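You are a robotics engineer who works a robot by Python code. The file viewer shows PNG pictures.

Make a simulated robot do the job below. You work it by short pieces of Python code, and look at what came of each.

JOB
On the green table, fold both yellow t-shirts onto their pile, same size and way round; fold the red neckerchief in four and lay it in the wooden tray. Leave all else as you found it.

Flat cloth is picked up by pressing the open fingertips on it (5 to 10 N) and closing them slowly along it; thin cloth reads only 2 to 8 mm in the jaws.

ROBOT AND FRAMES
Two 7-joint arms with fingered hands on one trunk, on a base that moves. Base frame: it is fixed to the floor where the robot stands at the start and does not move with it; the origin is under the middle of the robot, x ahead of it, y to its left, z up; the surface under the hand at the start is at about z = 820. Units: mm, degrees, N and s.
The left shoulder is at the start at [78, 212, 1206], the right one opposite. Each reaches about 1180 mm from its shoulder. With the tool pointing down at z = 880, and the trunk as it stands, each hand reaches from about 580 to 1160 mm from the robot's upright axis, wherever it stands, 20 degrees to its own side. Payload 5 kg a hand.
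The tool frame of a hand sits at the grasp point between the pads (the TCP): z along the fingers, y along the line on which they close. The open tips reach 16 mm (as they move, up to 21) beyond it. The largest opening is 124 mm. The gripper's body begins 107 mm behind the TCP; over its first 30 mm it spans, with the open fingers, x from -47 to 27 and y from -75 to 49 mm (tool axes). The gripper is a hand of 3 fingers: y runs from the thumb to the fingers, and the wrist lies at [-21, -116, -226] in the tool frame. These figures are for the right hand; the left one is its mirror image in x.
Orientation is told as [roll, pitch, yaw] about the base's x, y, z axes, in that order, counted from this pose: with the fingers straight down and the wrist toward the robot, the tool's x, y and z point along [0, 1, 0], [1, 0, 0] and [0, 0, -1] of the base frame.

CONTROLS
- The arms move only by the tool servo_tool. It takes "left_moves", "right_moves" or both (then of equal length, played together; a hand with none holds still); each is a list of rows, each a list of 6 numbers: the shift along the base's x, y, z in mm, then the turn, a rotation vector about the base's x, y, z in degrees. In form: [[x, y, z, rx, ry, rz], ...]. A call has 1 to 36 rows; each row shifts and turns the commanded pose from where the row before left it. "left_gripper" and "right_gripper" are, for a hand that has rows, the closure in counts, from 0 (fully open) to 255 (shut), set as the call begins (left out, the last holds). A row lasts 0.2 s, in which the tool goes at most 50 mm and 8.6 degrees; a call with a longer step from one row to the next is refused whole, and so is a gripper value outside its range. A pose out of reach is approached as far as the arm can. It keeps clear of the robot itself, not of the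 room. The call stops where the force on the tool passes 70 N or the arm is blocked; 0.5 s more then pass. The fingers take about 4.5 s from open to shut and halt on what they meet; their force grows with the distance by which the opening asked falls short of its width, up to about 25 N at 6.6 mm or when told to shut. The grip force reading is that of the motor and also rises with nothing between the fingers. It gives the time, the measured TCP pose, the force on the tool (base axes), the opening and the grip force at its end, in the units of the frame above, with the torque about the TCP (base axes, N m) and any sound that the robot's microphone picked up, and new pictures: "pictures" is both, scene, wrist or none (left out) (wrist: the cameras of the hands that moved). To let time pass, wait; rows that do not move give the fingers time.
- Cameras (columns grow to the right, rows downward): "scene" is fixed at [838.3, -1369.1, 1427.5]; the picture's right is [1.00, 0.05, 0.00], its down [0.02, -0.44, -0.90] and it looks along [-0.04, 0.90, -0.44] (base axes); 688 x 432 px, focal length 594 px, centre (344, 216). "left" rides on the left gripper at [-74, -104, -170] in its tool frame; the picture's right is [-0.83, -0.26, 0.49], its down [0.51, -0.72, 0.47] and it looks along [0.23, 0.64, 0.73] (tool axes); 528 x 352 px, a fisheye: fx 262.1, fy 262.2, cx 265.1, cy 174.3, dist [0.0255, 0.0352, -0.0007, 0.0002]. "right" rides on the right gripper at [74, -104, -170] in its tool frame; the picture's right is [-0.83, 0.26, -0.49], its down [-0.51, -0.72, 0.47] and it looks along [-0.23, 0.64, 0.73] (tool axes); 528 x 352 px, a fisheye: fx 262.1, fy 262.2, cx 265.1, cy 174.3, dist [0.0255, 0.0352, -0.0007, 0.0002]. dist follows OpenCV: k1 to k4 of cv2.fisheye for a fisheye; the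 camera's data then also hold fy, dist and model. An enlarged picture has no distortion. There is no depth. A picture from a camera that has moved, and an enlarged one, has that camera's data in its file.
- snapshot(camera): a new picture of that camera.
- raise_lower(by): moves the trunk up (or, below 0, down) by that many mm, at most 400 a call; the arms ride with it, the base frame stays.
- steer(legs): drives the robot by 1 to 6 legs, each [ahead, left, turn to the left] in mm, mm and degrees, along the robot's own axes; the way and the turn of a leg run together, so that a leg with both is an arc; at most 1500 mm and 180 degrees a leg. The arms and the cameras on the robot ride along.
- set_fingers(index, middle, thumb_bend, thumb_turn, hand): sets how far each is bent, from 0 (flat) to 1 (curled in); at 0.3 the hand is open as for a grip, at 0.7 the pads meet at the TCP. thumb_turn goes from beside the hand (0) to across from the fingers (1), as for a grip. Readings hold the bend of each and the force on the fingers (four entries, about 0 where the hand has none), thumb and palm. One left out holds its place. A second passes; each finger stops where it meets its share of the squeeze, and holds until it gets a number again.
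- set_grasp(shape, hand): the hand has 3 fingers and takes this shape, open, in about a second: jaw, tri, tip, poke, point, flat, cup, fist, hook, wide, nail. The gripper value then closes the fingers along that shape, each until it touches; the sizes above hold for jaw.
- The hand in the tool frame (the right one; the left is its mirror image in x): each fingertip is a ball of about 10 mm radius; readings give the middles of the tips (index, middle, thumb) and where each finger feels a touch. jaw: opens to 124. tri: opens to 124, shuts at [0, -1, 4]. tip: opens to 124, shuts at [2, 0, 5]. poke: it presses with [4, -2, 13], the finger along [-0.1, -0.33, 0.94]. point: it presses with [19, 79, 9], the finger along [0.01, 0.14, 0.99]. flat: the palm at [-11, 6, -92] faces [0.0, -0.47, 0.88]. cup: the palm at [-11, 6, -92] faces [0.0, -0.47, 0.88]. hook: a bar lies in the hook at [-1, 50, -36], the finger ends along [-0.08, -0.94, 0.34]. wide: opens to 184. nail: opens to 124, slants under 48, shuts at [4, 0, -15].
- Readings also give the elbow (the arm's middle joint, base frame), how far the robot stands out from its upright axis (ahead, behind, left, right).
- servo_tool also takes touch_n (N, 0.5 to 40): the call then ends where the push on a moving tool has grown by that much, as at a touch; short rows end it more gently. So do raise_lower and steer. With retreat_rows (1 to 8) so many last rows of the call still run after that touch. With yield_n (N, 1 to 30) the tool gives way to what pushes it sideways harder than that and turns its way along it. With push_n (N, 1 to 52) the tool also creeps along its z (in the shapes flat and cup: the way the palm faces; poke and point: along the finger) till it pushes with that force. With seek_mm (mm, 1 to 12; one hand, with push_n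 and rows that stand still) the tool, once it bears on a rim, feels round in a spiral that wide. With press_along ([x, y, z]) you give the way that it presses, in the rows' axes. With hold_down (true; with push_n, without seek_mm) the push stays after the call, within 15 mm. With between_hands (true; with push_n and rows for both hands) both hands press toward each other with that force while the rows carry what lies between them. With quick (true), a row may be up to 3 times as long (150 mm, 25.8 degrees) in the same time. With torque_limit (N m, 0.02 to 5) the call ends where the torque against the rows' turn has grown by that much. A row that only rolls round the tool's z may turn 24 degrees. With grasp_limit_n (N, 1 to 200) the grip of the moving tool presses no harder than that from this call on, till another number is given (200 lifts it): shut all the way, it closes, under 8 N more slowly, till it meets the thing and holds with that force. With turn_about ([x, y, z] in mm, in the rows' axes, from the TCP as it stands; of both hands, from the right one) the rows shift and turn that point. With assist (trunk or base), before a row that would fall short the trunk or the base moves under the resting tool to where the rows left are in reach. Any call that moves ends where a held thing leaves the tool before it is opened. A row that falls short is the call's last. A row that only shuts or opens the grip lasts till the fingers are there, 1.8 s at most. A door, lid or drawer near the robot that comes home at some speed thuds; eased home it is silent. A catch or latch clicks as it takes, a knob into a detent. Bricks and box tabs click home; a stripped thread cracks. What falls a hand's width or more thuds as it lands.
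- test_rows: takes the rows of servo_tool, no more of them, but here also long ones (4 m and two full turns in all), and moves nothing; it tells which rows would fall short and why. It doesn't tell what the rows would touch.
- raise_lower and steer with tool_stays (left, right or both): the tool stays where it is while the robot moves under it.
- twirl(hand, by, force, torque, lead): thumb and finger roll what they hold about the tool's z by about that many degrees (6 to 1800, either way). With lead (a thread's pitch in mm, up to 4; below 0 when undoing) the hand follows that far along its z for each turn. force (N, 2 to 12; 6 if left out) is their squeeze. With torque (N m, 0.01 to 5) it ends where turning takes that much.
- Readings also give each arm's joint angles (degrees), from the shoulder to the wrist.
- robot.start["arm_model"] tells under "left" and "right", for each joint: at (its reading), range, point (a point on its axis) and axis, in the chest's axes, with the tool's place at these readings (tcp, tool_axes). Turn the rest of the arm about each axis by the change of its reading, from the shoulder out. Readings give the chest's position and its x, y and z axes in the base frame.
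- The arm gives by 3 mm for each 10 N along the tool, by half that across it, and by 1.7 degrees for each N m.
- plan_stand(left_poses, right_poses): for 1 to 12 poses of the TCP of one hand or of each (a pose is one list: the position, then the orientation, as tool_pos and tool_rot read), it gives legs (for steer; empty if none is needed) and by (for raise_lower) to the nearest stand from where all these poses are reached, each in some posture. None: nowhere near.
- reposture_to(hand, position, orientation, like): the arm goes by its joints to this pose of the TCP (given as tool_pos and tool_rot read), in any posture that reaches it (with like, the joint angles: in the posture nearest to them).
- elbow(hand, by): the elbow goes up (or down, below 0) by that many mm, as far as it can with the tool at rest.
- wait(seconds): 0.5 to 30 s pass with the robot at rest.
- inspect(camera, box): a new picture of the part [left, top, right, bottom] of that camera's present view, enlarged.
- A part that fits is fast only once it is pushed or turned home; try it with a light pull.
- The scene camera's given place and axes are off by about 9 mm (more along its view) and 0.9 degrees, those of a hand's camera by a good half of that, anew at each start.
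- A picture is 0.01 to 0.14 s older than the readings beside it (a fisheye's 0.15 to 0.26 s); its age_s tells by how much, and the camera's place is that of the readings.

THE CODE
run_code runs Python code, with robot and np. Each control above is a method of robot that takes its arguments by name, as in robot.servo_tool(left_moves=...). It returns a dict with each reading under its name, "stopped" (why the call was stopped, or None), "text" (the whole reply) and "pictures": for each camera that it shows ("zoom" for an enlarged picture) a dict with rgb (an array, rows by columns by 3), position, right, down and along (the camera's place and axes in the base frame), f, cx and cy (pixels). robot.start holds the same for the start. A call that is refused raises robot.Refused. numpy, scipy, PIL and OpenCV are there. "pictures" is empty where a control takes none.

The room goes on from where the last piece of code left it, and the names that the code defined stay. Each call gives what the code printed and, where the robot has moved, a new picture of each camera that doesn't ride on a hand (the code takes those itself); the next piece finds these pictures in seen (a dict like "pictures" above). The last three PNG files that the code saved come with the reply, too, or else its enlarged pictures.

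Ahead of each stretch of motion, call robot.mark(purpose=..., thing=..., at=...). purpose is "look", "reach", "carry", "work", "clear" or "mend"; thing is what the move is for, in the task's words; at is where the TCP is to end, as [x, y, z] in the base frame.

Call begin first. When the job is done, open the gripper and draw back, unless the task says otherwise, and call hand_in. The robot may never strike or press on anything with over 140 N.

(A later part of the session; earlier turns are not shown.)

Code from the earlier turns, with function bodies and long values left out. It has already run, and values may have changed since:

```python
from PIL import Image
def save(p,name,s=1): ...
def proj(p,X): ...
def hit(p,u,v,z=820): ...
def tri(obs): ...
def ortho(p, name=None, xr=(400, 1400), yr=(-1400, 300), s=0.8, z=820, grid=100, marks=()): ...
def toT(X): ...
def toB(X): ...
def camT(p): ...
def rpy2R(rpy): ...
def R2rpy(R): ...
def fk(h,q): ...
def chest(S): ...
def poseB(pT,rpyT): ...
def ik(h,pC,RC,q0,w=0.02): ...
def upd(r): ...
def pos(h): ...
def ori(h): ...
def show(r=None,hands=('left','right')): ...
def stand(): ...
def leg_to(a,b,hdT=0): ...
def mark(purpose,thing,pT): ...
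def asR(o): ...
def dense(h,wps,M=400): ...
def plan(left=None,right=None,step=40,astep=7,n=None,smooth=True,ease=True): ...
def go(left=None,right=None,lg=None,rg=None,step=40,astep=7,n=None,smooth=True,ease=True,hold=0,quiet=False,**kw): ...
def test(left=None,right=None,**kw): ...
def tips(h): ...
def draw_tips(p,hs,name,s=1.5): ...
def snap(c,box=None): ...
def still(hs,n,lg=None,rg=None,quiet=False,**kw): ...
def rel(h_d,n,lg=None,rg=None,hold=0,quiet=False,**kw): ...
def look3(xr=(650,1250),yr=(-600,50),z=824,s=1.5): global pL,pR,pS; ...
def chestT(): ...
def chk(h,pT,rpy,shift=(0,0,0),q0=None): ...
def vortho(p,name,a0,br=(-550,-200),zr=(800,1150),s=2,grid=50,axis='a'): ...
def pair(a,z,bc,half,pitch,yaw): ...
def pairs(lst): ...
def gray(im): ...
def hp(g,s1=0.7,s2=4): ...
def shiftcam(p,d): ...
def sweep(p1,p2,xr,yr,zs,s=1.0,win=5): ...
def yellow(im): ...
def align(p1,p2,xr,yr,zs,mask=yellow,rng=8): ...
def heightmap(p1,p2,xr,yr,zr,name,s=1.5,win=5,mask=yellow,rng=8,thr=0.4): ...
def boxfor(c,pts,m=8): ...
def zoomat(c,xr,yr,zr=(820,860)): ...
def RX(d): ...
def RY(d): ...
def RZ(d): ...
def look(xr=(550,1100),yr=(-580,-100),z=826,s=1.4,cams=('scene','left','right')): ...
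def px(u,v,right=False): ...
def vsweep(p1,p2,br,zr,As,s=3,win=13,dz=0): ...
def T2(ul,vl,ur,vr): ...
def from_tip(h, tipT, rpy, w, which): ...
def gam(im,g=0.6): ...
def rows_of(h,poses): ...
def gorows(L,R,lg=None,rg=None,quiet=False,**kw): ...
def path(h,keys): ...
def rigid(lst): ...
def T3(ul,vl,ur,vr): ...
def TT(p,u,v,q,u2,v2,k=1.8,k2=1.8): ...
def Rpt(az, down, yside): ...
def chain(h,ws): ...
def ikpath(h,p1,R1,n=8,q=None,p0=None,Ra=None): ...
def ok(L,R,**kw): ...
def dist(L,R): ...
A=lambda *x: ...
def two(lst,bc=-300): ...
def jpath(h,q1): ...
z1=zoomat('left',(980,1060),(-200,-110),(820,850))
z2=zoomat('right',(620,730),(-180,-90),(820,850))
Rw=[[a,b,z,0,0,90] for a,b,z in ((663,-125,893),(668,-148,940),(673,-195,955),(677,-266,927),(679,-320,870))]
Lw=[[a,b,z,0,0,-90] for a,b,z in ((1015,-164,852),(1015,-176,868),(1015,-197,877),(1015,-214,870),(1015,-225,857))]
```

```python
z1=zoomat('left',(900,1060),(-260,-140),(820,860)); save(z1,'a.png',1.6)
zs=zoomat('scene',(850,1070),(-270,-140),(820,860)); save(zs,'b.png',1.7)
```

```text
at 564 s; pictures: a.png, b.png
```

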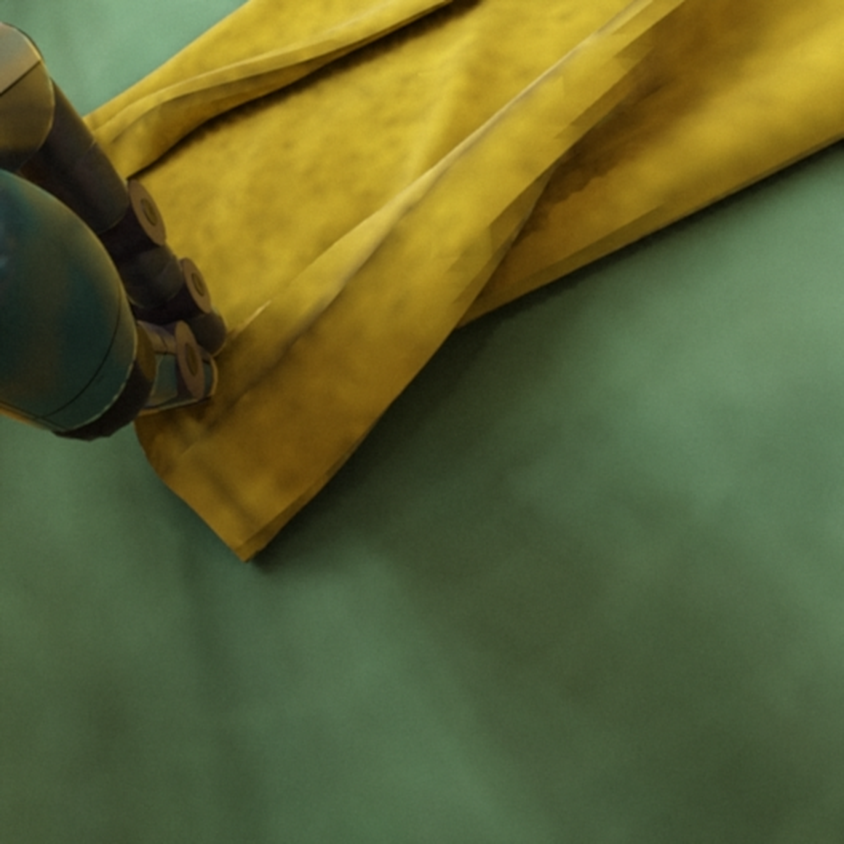

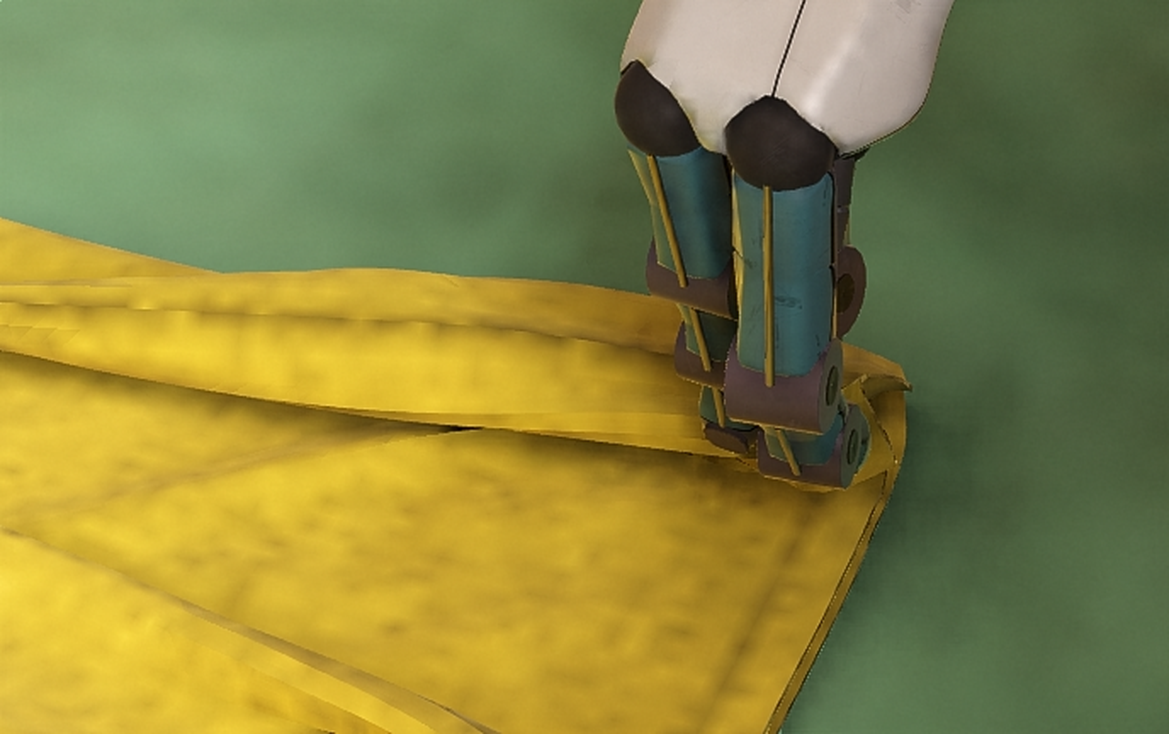

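```python
mark('work','yellow t-shirt',(1015,-300,852))
go([[1015,-250,864,0,0,-90],[1015,-288,858,0,0,-90]],None,step=14)
P=look((500,1100),(-500,-60),828,1.25,('scene','left'))
zs=zoomat('scene',(800,1070),(-330,-160),(820,860)); save(zs,'b.png',1.5)
```

```text
t 565.7 stopped: None
  left [1015.6 -288.4  857.3] [ -0.4  -0.1 -90.3] F [-0.1 -0.3 -0.1] w 0.0 gf 16.2 ff [0.0, 0.1, 0.1, 0.0, 0.1, 0.0] q [ 87.  27. -61.  49.  99. -79. -79.] el [ 607.  -80. 1119.]
at 570 s; pictures: scene, o1.png, b.png
```

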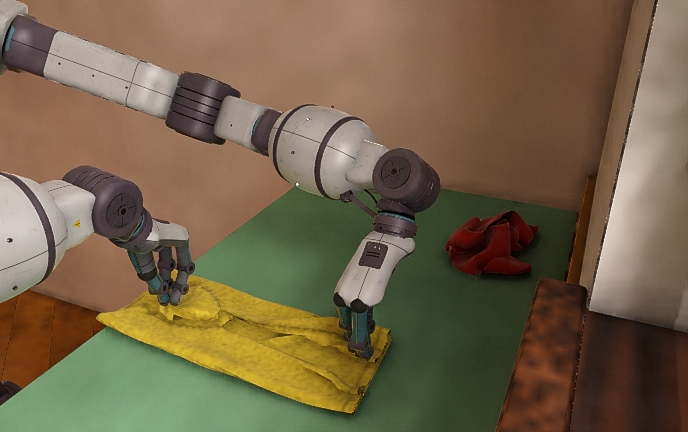

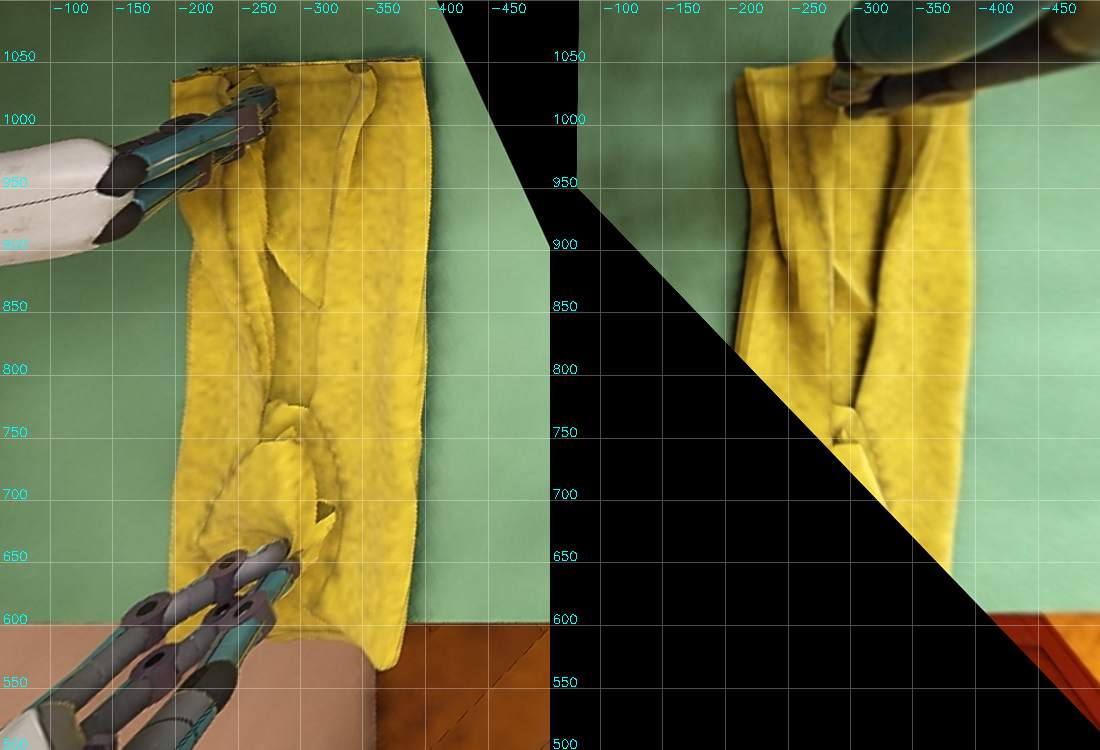

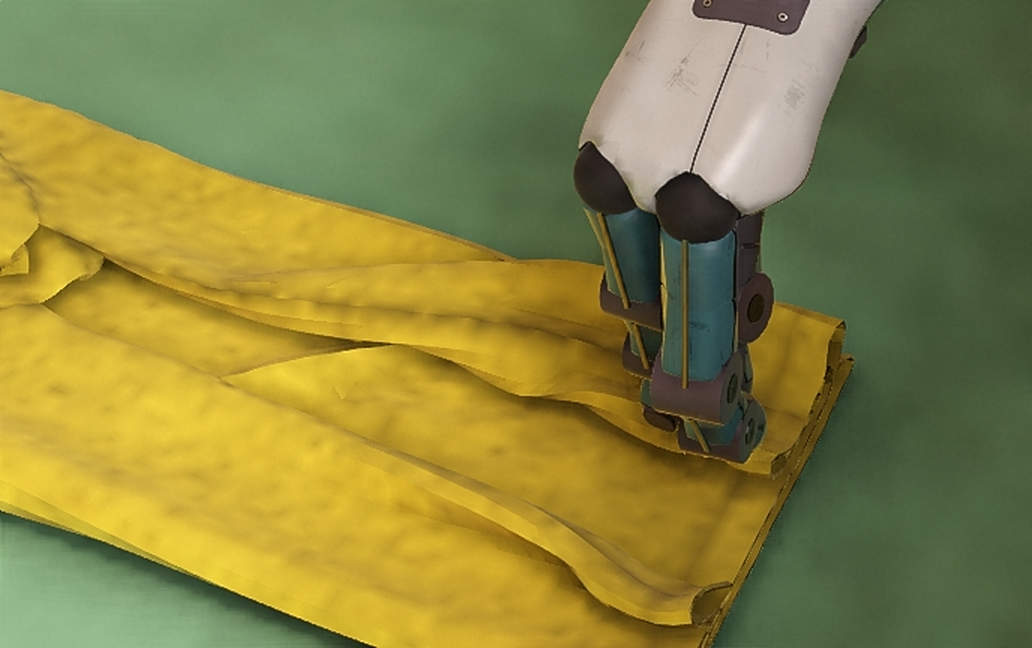

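```python
mark('clear','yellow t-shirt',(680,-400,890))
go([[1015,-283,848,0,0,-90]],[[677,-324,857,0,0,90]],step=8,quiet=True)
rel({'left':[0,2,3],'right':[0,-12,0]},5,lg=200,rg=190,quiet=True)
Lw=[[1015,-280,866,0,0,-90],[1020,-265,895,0,0,-80],[1050,-245,920,0,0,-55],[1105,-232,915,0,0,-20]]
Rw=[[677,-375,852,0,0,90],[677,-408,856,0,0,90],[800,-420,930,0,0,60],[1105,-378,915,0,0,20]]
if ok(Lw,Rw):
    go(Lw[:2],Rw[:2],step=14,quiet=True)
    mark('reach','yellow t-shirt',(1005,-232,915))
    go(Lw[2:],Rw[2:],step=38,lg=186,rg=186)
    upd(robot.steer(legs=[leg_to(41,-484,0.3)])); show(); print(stand())
    pl=zoomat('left',(880,1070),(-420,-190),(815,860)); pr=zoomat('right',(880,1070),(-420,-190),(815,860))
    Hf,_=heightmap(pl,pr,(870,1080),(-420,-180),(815,875),'h.png',s=2.5)
    P=look((500,1100),(-500,-60),828,1.25,('scene','right'))
```

```text
t 578.4 stopped: None
  left [1105.  -232.2  915.9] [  0.1  -0.3 -20.3] F [-0.1 -0.2  0. ] w 32.2 gf 0.1 ff [0.0, 0.0, 0.0, 0.0, 0.1, 0.0] q [ 90.  35. -66.  64.  66. -54.   5.] el [ 586.  -22. 1146.]
  right [1104.4 -378.5  915.7] [ 0.3  0.2 20.2] F [0.5 0.2 0. ] w 33.3 gf 0.1 ff [0.0, 0.0, 0.1, 0.1, 0.0, 0.1] q [ 99.   8. -84.  54.  59. -53.  32.] el [ 672. -728. 1184.]
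t 580.2 stopped: None
  left [1003.3 -233.1  914.1] [  0.1  -0.3 -20.4] F [-0.1 -0.2  0.4] w 32.2 gf 0.1 ff [0.0, 0.0, 0.1, 0.0, 0.1, 0.0] q [ 90.  35. -66.  64.  66. -54.   5.] el [ 484.  -22. 1146.]
  right [1002.4 -379.5  913.8] [ 0.4  0.  20.1] F [0.9 0.  0.2] w 33.3 gf 0.1 ff [0.0, 0.1, 0.1, 0.0, 0.0, 0.0] q [ 99.   9. -84.  54.  58. -52.  33.] el [ 568. -731. 1183.]
[ 4.25422896e+01 -4.81957678e+02  2.00000000e-01]
align 0.83352846 5.0
at 580 s; pictures: scene, h.png, o1.png
```

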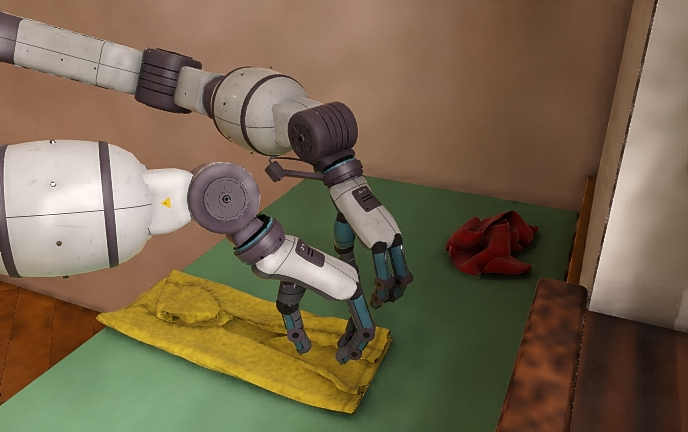

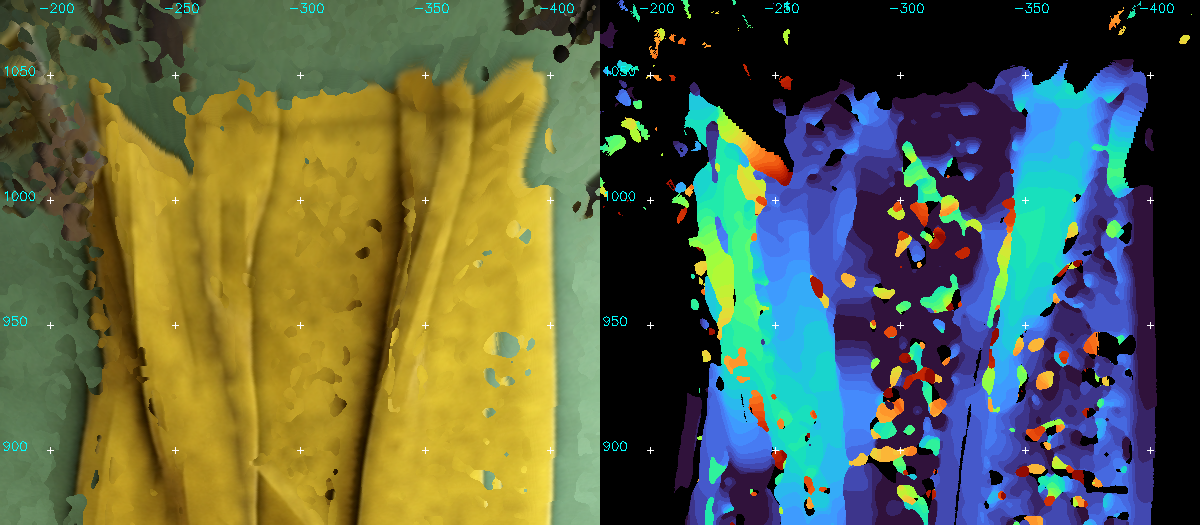

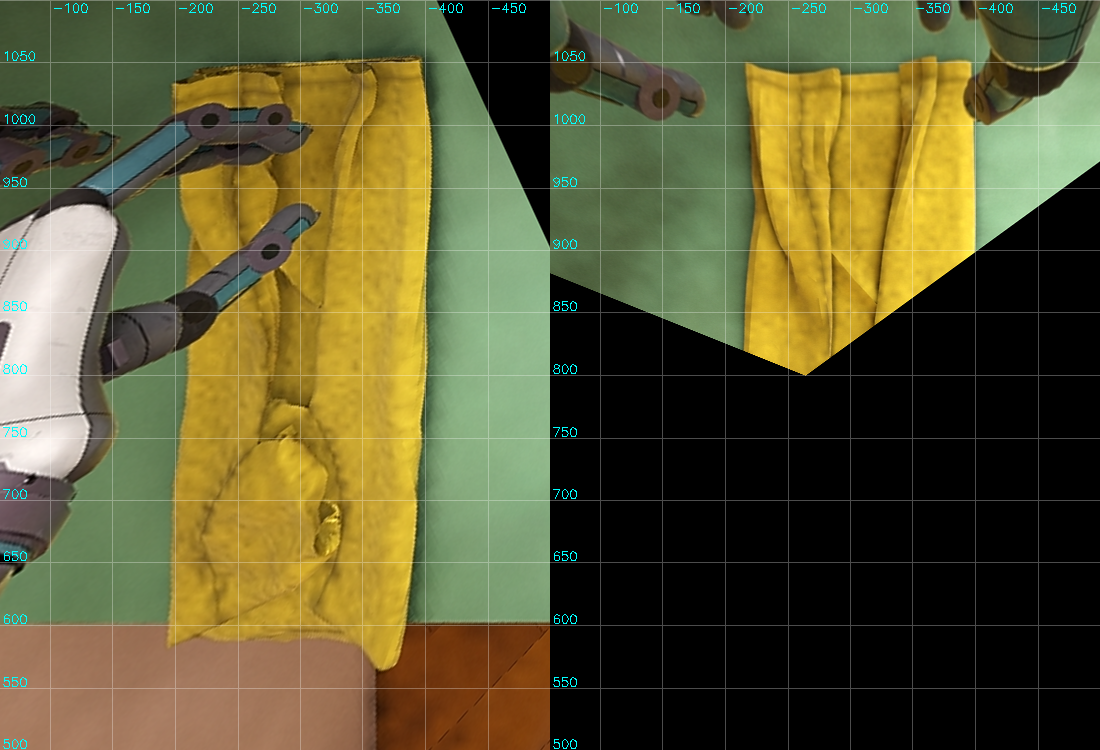

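```python
zs=zoomat('scene',(570,800),(-400,-190),(820,860)); save(zs,'a.png',1.7)
```

```text
at 580 s; pictures: a.png
```

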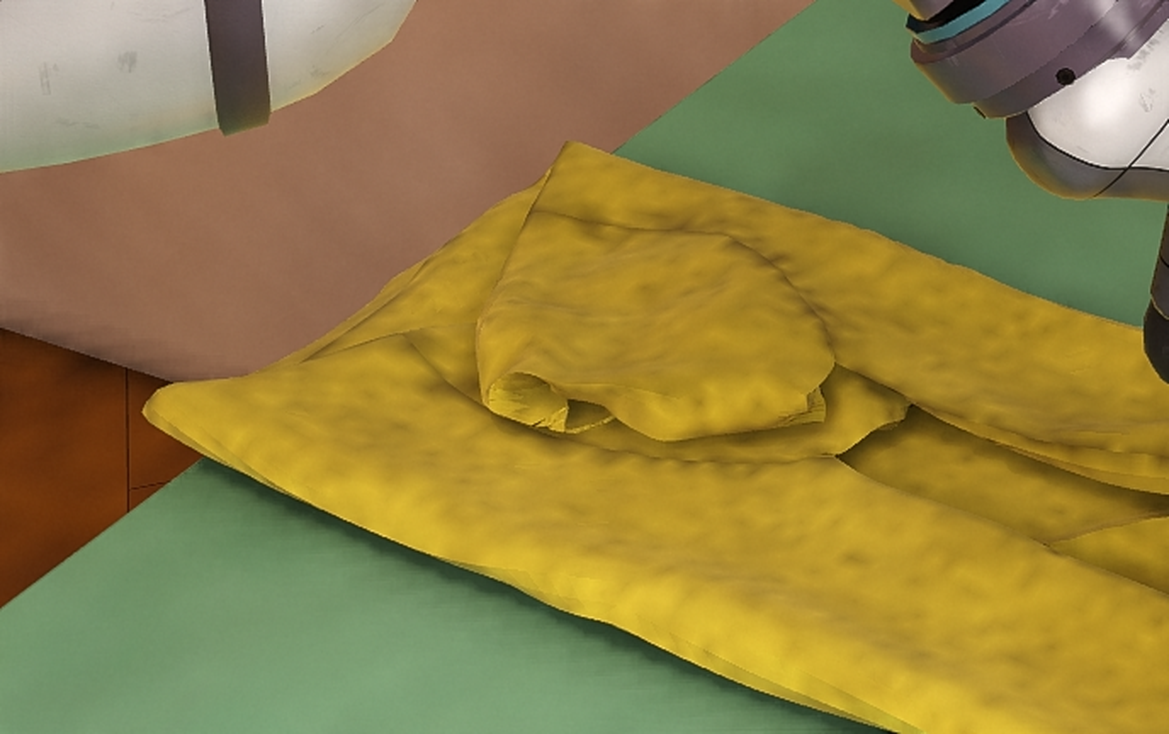

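```python
mark('reach','yellow t-shirt',(1011,-238,837))
go([[1010,-238,870,0,0,-20],[1010,-238,844,0,0,-20]],[[1021,-378,870,0,0,20],[1021,-378,843,0,0,20]],step=14)
still(['left','right'],7,push_n=7)
print(tips('left').round(),tips('right').round())
mark('work','yellow t-shirt',(997,-235,837))
rel({'left':[-13,3,0],'right':[-13,-3,0]},7,lg=255,rg=255,hold=3,push_n=7,grasp_limit_n=16)
Lw,Rw=[[985,-234,880,0,-4,-20]],[[996,-381,880,0,-4,20]]
go(Lw,Rw,step=16)
pl=zoomat('left',(940,1050),(-410,-210),(825,890)); pr=zoomat('right',(940,1050),(-410,-210),(825,890))
Image.fromarray(np.hstack([pl['rgb'],pr['rgb']])).resize((1400,700)).save('a.png')
zs=zoomat('scene',(930,1070),(-400,-210),(820,900)); save(zs,'b.png',1.5)
```

```text
t 582.0 stopped: None
  left [1009.  -237.7  845.2] [  0.1  -0.2 -19.9] F [ 0.1 -0.3  0.1] w 32.2 gf 0.0 ff [0.0, 0.0, 0.1, 0.0, 0.0, 0.0] q [ 86.  32. -66.  58.  65. -49.   2.] el [ 486.  -47. 1116.]
  right [1019.9 -378.3  843.6] [-0.   0.1 20.3] F [ 0.6  0.  -0.1] w 33.3 gf 0.1 ff [0.0, 0.0, 0.0, 0.1, 0.0, 0.0] q [ 94.   3. -83.  42.  58. -46.  26.] el [ 560. -685. 1149.]
t 583.9 stopped: None
  left [1008.5 -238.8  834.8] [  0.1  -0.4 -19.9] F [ 0.  -0.3  5.3] w 34.4 gf 0.1 ff [0.0, 0.0, 0.0, 0.0, 0.0, 0.0] q [ 85.  31. -65.  56.  65. -48.   2.] el [ 486.  -52. 1110.]
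  right [1020.  -378.3  835.6] [-0.  -0.4 20.2] F [ 1.  -1.   7.9] w 33.1 gf 0.1 ff [0.1, 0.0, 0.0, 0.0, 0.0, 0.1] q [ 94.   3. -83.  41.  58. -45.  26.] el [ 558. -682. 1144.]
[[1030. -256.  830.]
 [1039. -233.  830.]
 [ 983. -229.  831.]] [[1042. -361.  831.]
 [1050. -385.  830.]
 [ 994. -388.  832.]]
t 586.5 stopped: None
  left [ 996.1 -235.5  835.3] [  0.   -0.4 -19.9] F [ 0.6 -0.6  6.4] w 0.0 gf 16.3 ff [0.1, 0.0, 0.0, 0.1, 0.1, 0.0] q [ 84.  33. -65.  60.  64. -48.   4.] el [ 477.  -37. 1108.]
  right [1007.2 -380.4  836.2] [ 0.1 -0.3 20.3] F [2.  2.2 5.7] w 0.0 gf 15.9 ff [0.1, 0.0, 0.0, 0.0, 0.1, 0.0] q [ 94.   5. -83.  46.  56. -47.  29.] el [ 557. -702. 1141.]
t 587.8 stopped: None
  left [ 984.9 -233.3  875.6] [ -0.1  -3.6 -20.1] F [-0.2 -1.2 -0.2] w 0.0 gf 16.0 ff [0.0, 0.0, 0.1, 0.0, 0.0, 0.0] q [ 84.  37. -64.  68.  62. -49.   8.] el [ 459.   -7. 1115.]
  right [ 995.9 -382.3  875. ] [-0.2 -3.8 19.6] F [ 0.4  0.5 -0.4] w 0.0 gf 15.8 ff [0.0, 0.1, 0.0, 0.0, 0.1, 0.0] q [ 94.  10. -83.  58.  49. -49.  38.] el [ 557. -744. 1150.]
at 590 s; pictures: scene, a.png, b.png
```

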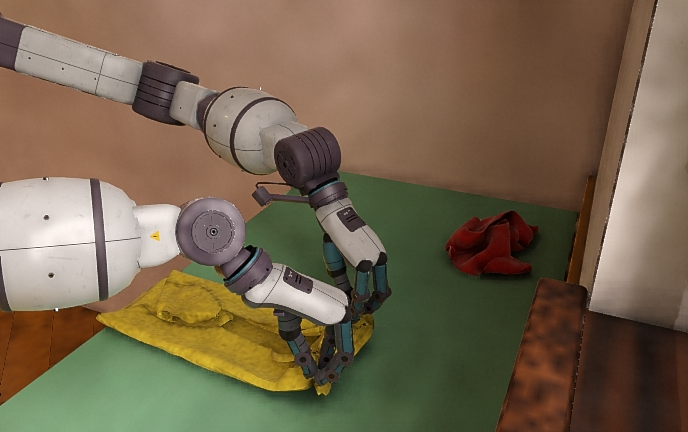

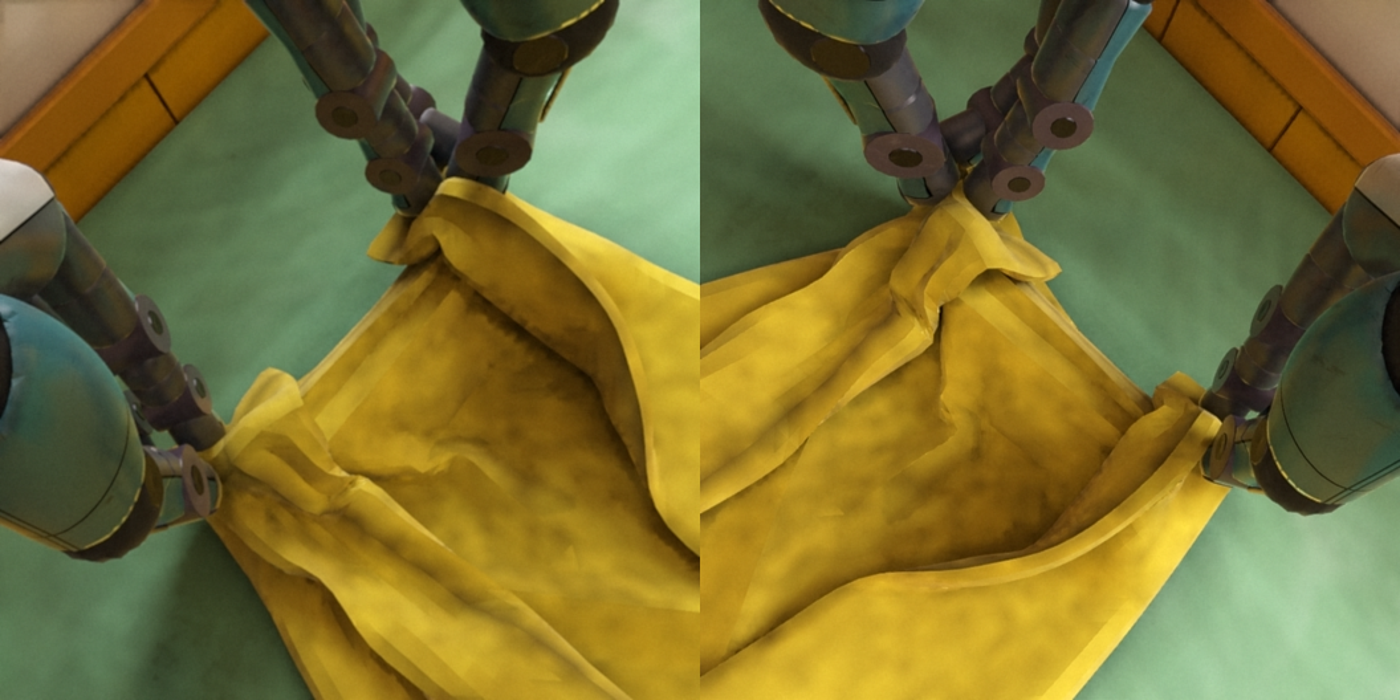

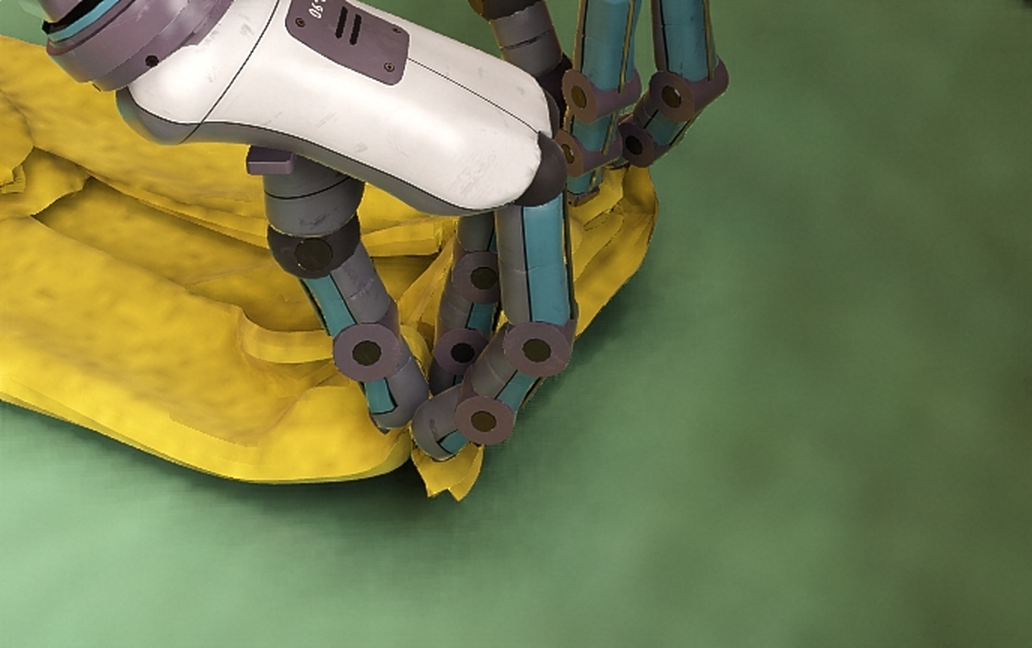

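```python
mark('work','yellow t-shirt',(638,-222,868))
Lw,Rw=pairs([(930,945,-305,74,-14,19),(830,978,-301,74,-26,18),(735,958,-297,74,-36,17),(672,912,-295,74,-42,16),(627,868,-294,73,-44,16)])
for i,dl in enumerate((-3,0,5,9,11)): Lw[i][0]+=dl; Rw[i][0]-=dl
if ok(Lw,Rw):
    go(Lw,Rw,step=28)
    zs=zoomat('scene',(520,860),(-420,-180),(800,900)); save(zs,'a.png',1.4)
    ortho(zs,'b.png',(500,880),(-460,-120),2,830,50)
```

```text
t 594.4 stopped: None
  left [ 637.8 -221.2  868.3] [  0.3 -44.  -16.5] F [-0.7 -0.5 -0.6] w 0.0 gf 16.2 ff [0.0, 0.0, 0.0, 0.1, 0.0, 0.1] q [  6.  56. -17. 126. -36. -22.  82.] el [  55.  119. 1017.]
  right [ 615.9 -367.   867.7] [  0.2 -43.9  16.3] F [ 0.7 -0.1  0.5] w 0.0 gf 16.2 ff [0.0, 0.0, 0.1, 0.0, 0.0, 0.0] q [ 67.  29. -95. 122. -38. -79.  89.] el [ 409. -897.  981.]
at 595 s; pictures: scene, a.png, b.png
```

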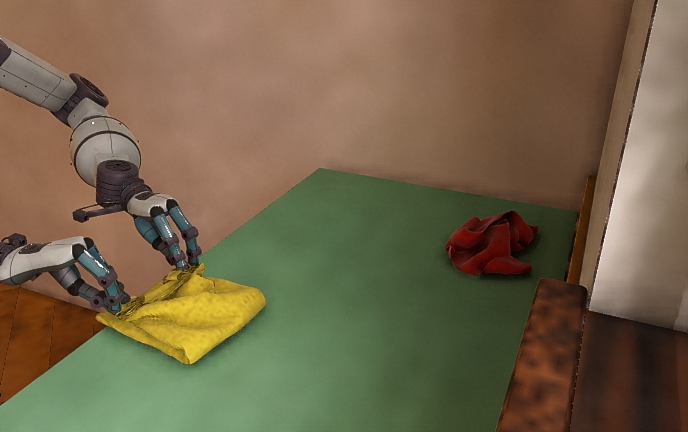

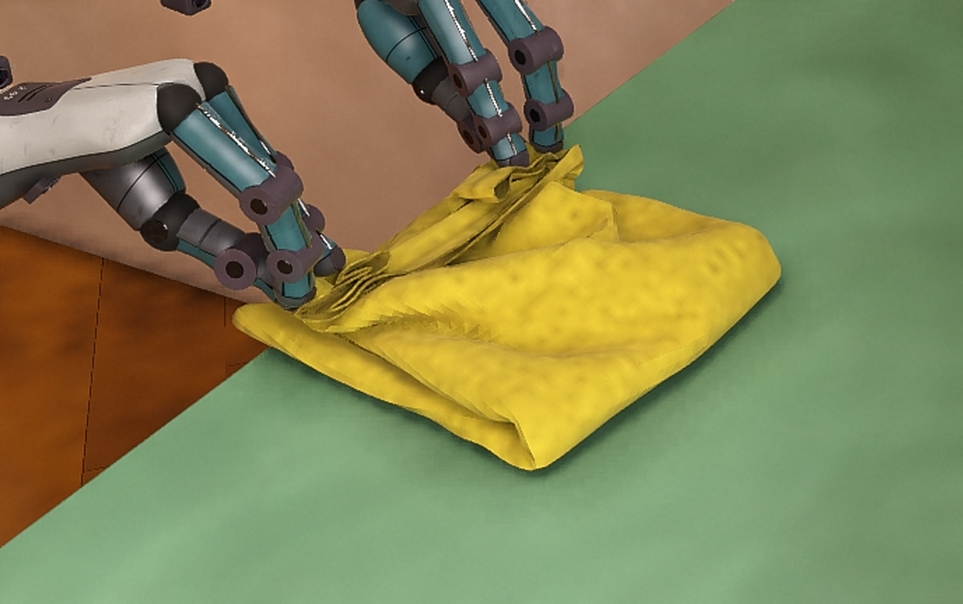

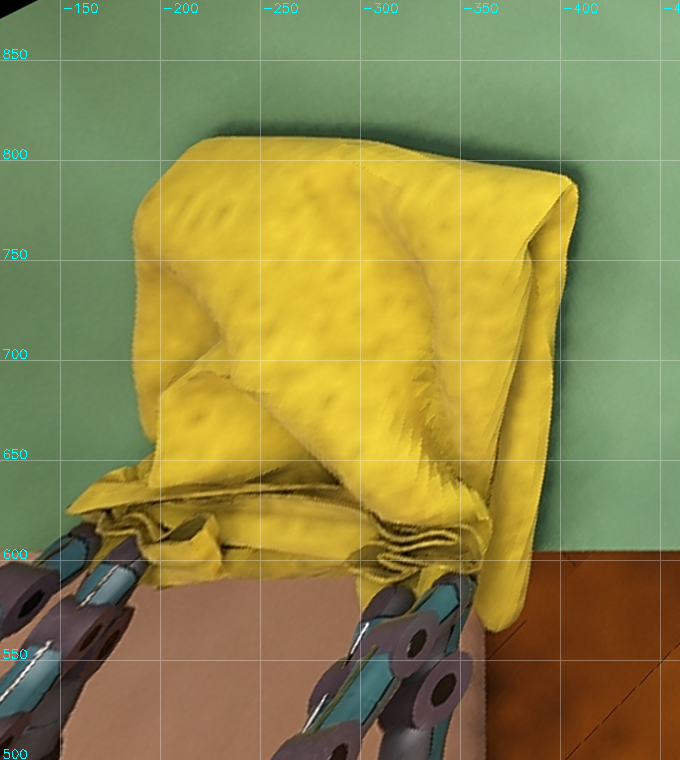

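```python
go([[618,-220,866,0,-44,-16]],None,step=8,quiet=True)
tl,tr=tips('left')[2],tips('right')[2]; print(tl,tr)
n=19; t=np.arange(1,n+1)/n
def path(h,keys,yaw=15):
    K=np.array(keys,float); out=[]
    for x in t:
        a,b,z,pi,w=[np.interp(x,K[:,0],K[:,i]) for i in range(1,6)]
        out.append(from_tip(h,(a,b,z),[0,pi,-yaw if h=='left' else yaw],w,'t'))
    return out
Lp=path('left',[(0,*tl,-44,2),(0.15,tl[0]-5,tl[1]+1,tl[2]+1,-44,15),(0.45,578,-211,866,-38,47),(0.7,563,-208,872,-24,73),(1,560,-205,872,-12,102)])
Rp=path('right',[(0,*tr,-44,2),(0.15,tr[0]-5,tr[1]-1,tr[2]+1,-44,15),(0.45,576,-377,866,-38,47),(0.7,561,-380,872,-24,73),(1,558,-383,872,-12,102)])
t_=robot.test_rows(left_moves=rows_of('left',Lp),right_moves=rows_of('right',Rp))['text']; print(t_.split('\n')[0])
if 'every row' in t_:
    mark('clear','yellow t-shirt',Lp[-1][:3])
    gorows(Lp,Rp,lg=48,rg=48)
    print(tips('left').round(),tips('right').round())
    zs=zoomat('scene',(540,820),(-400,-200),(810,900)); save(zs,'a.png',1.6)
    pl=zoomat('left',(540,700),(-400,-190),(820,880)); pr=zoomat('right',(540,700),(-400,-190),(820,880))
    Hf,_=heightmap(pl,pr,(520,780),(-410,-180),(790,900),'h.png',s=2.5)
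```

```text
[ 613.4 -219.2  855.7] [ 609.7 -369.5  855.5]
every row is in reach
t 600.4 stopped: None
  left [ 616.5 -219.8  887.4] [ -0.2 -12.  -14.8] F [-0.1 -0.2  0.1] w 101.2 gf 0.0 ff [0.0, 0.0, 0.0, 0.0, 0.0, 0.0] q [ 37.  70. -38. 133.  25. -51.  51.] el [ 172.  171. 1122.]
  right [ 615.2 -367.5  888.3] [ -0.2 -12.3  15. ] F [ 0.7 -0.1  0.1] w 102.1 gf 0.2 ff [0.0, 0.0, 0.1, 0.0, 0.0, 0.1] q [ 74.  25. -81. 124.   8. -89.  73.] el [ 456. -867. 1015.]
[[ 672. -244.  895.]
 [ 678. -219.  896.]
 [ 560. -205.  871.]] [[ 670. -344.  896.]
 [ 677. -368.  896.]
 [ 557. -383.  872.]]
align 0.73962325 5.0
at 600 s; pictures: scene, a.png, h.png
```

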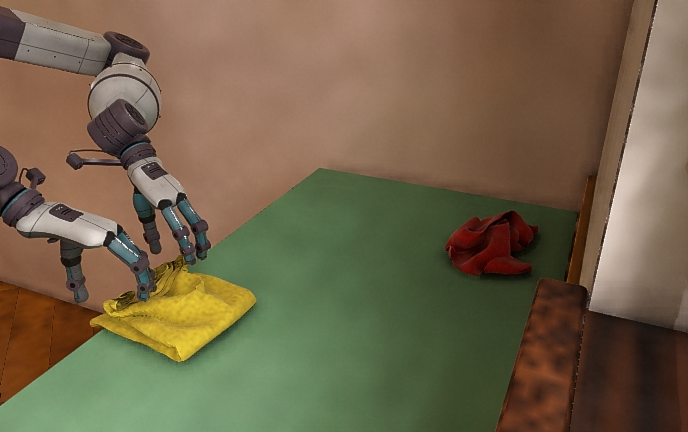

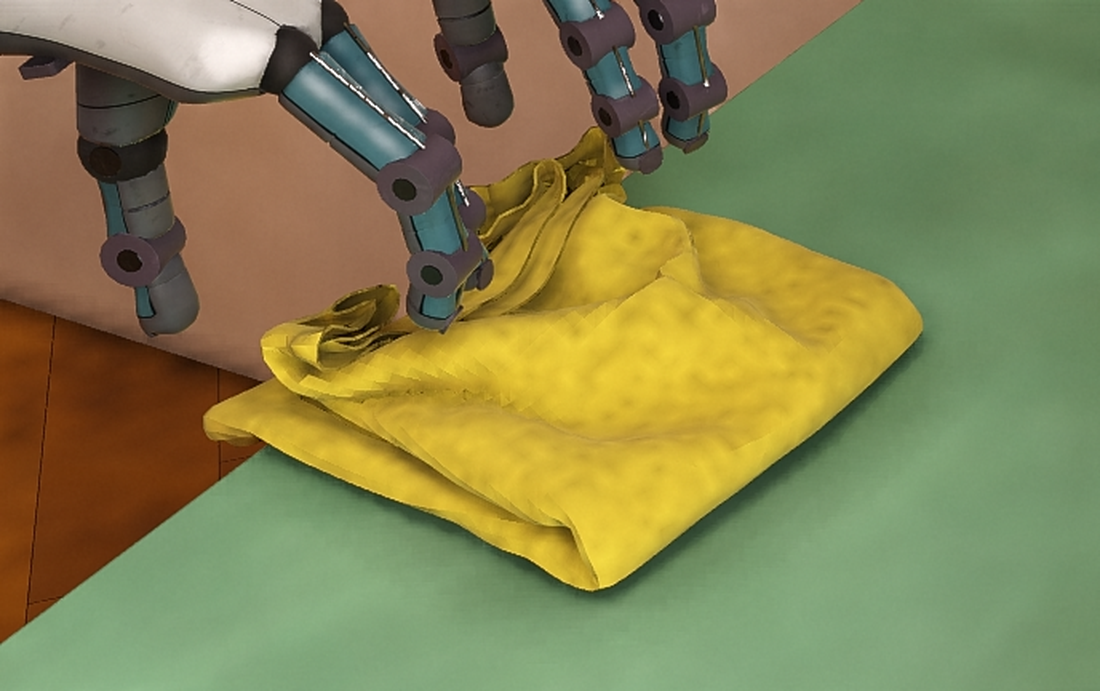

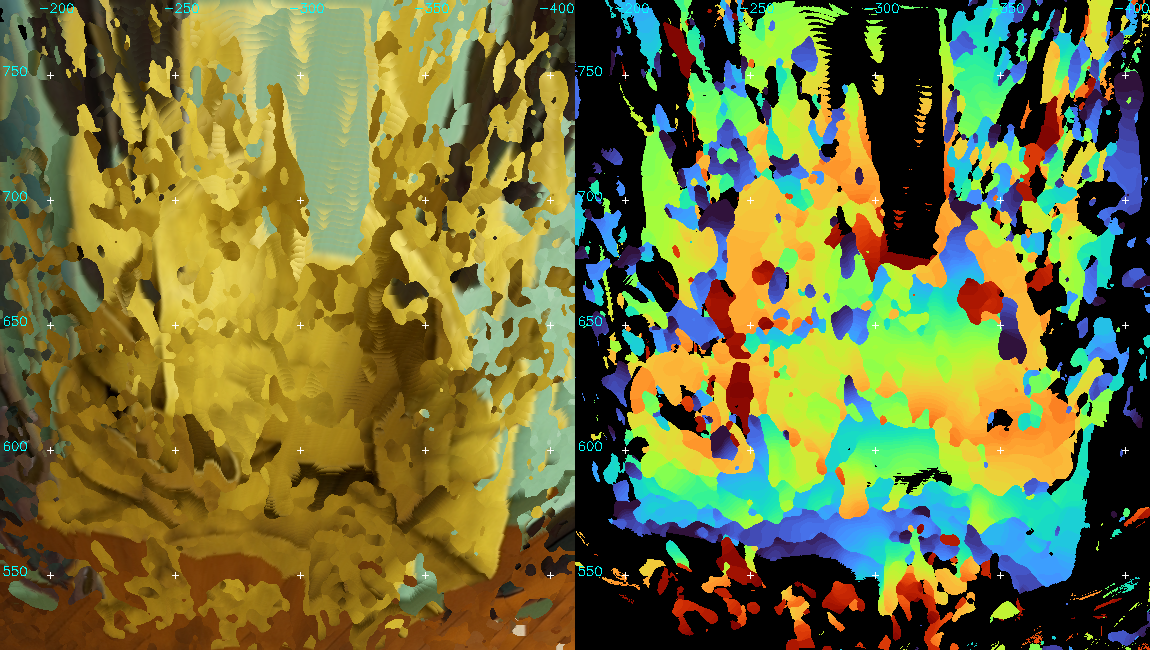

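```python
mark('work','yellow t-shirt',(545,-220,862))
W=101
Lw=[from_tip('left',(660,-231,876),[0,-10,-15],W,'f'),from_tip('left',(640,-231,870),[0,-10,-15],W,'f'),from_tip('left',(603,-231,868),[0,-12,-15],W,'f')]
Rw=[from_tip('right',(655,-357,873),[0,-10,15],W,'f'),from_tip('right',(635,-357,867),[0,-10,15],W,'f'),from_tip('right',(598,-357,865),[0,-12,15],W,'f')]
if ok(Lw,Rw):
    go(Lw,Rw,step=11)
    zs=zoomat('scene',(520,820),(-400,-200),(800,900)); save(zs,'a.png',1.6)
    pl=zoomat('left',(520,640),(-400,-190),(790,880)); pr=zoomat('right',(520,640),(-400,-190),(790,880))
    Image.fromarray(np.hstack([pl['rgb'],pr['rgb']])).resize((1400,700)).save('b.png')
```

```text
t 603.0 stopped: None
  left [ 544.5 -219.3  859.8] [  0.2 -12.1 -15. ] F [-0.5 -0.2 -0.3] w 101.2 gf 0.1 ff [0.0, 0.1, 0.0, 0.0, 0.0, 0.1] q [ 26.  76. -38. 139.  12. -48.  63.] el [ 137.  187. 1158.]
  right [ 539.7 -369.3  857. ] [ -0.1 -11.9  15. ] F [ 0.5  0.  -0.1] w 102.1 gf 0.1 ff [0.0, 0.0, 0.0, 0.1, 0.0, 0.0] q [ 69.  25. -86. 130.   1. -93.  77.] el [ 430. -867.  984.]
at 603 s; pictures: scene, a.png, b.png
```

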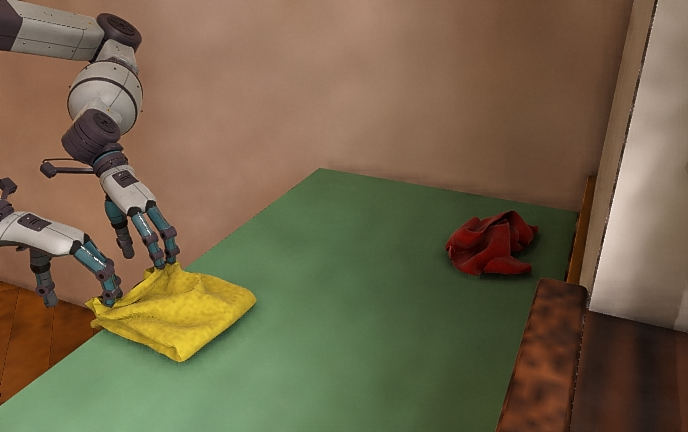

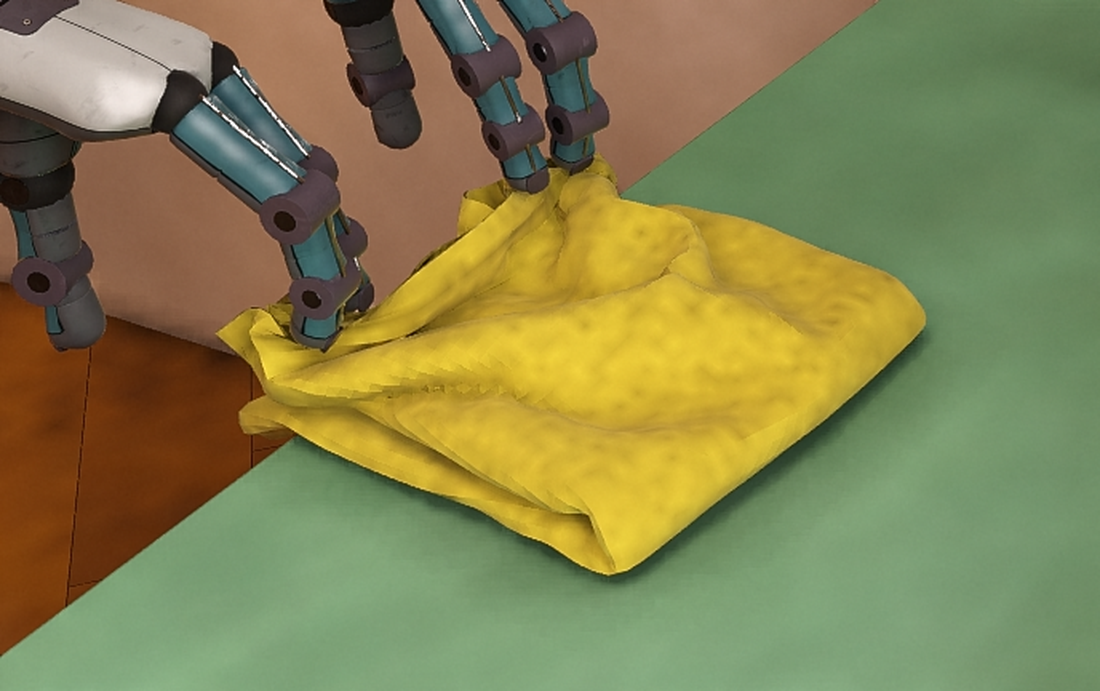

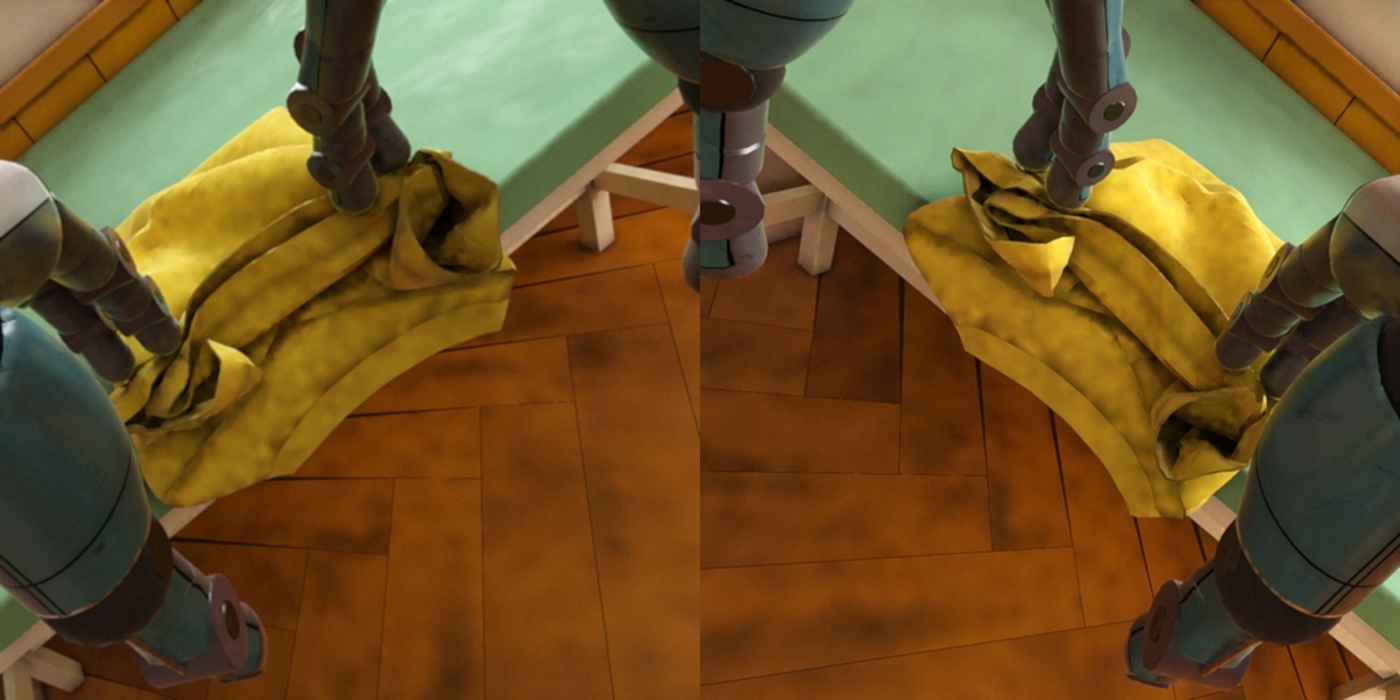

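```python
Lw=[from_tip('left',(585,-231,864),[0,-16,-15],W,'f'),from_tip('left',(566,-231,857),[0,-22,-15],W,'f')]
Rw=[from_tip('right',(580,-357,861),[0,-16,15],W,'f'),from_tip('right',(561,-357,854),[0,-22,15],W,'f')]
if ok(Lw,Rw):
    go(Lw,Rw,step=10,astep=4)
    zs=zoomat('scene',(500,820),(-400,-200),(780,900)); save(zs,'a.png',1.6)
    pl=zoomat('left',(520,640),(-400,-190),(780,880)); pr=zoomat('right',(520,640),(-400,-190),(780,880))
    Image.fromarray(np.hstack([pl['rgb'],pr['rgb']])).resize((1400,700)).save('b.png')
    ortho(zs,'c.png',(500,880),(-460,-120),2,830,50)
```

```text
t 604.8 stopped: None
  left [ 509.  -219.7  838.3] [ -0.1 -22.1 -15.1] F [-0.6 -0.3 -0.4] w 101.2 gf 0.1 ff [0.0, 0.0, 0.0, 0.0, 0.0, 0.0] q [  9.  79. -35. 140. -21. -42.  85.] el [ 102.  192. 1173.]
  right [ 504.  -368.6  835.1] [  0.2 -22.   14.9] F [0.5 0.1 0.1] w 102.1 gf 0.1 ff [0.0, 0.0, 0.1, 0.0, 0.1, 0.1] q [ 65.  26. -94. 131. -18. -93.  81.] el [ 400. -873.  959.]
at 605 s; pictures: scene, a.png, b.png, c.png
```

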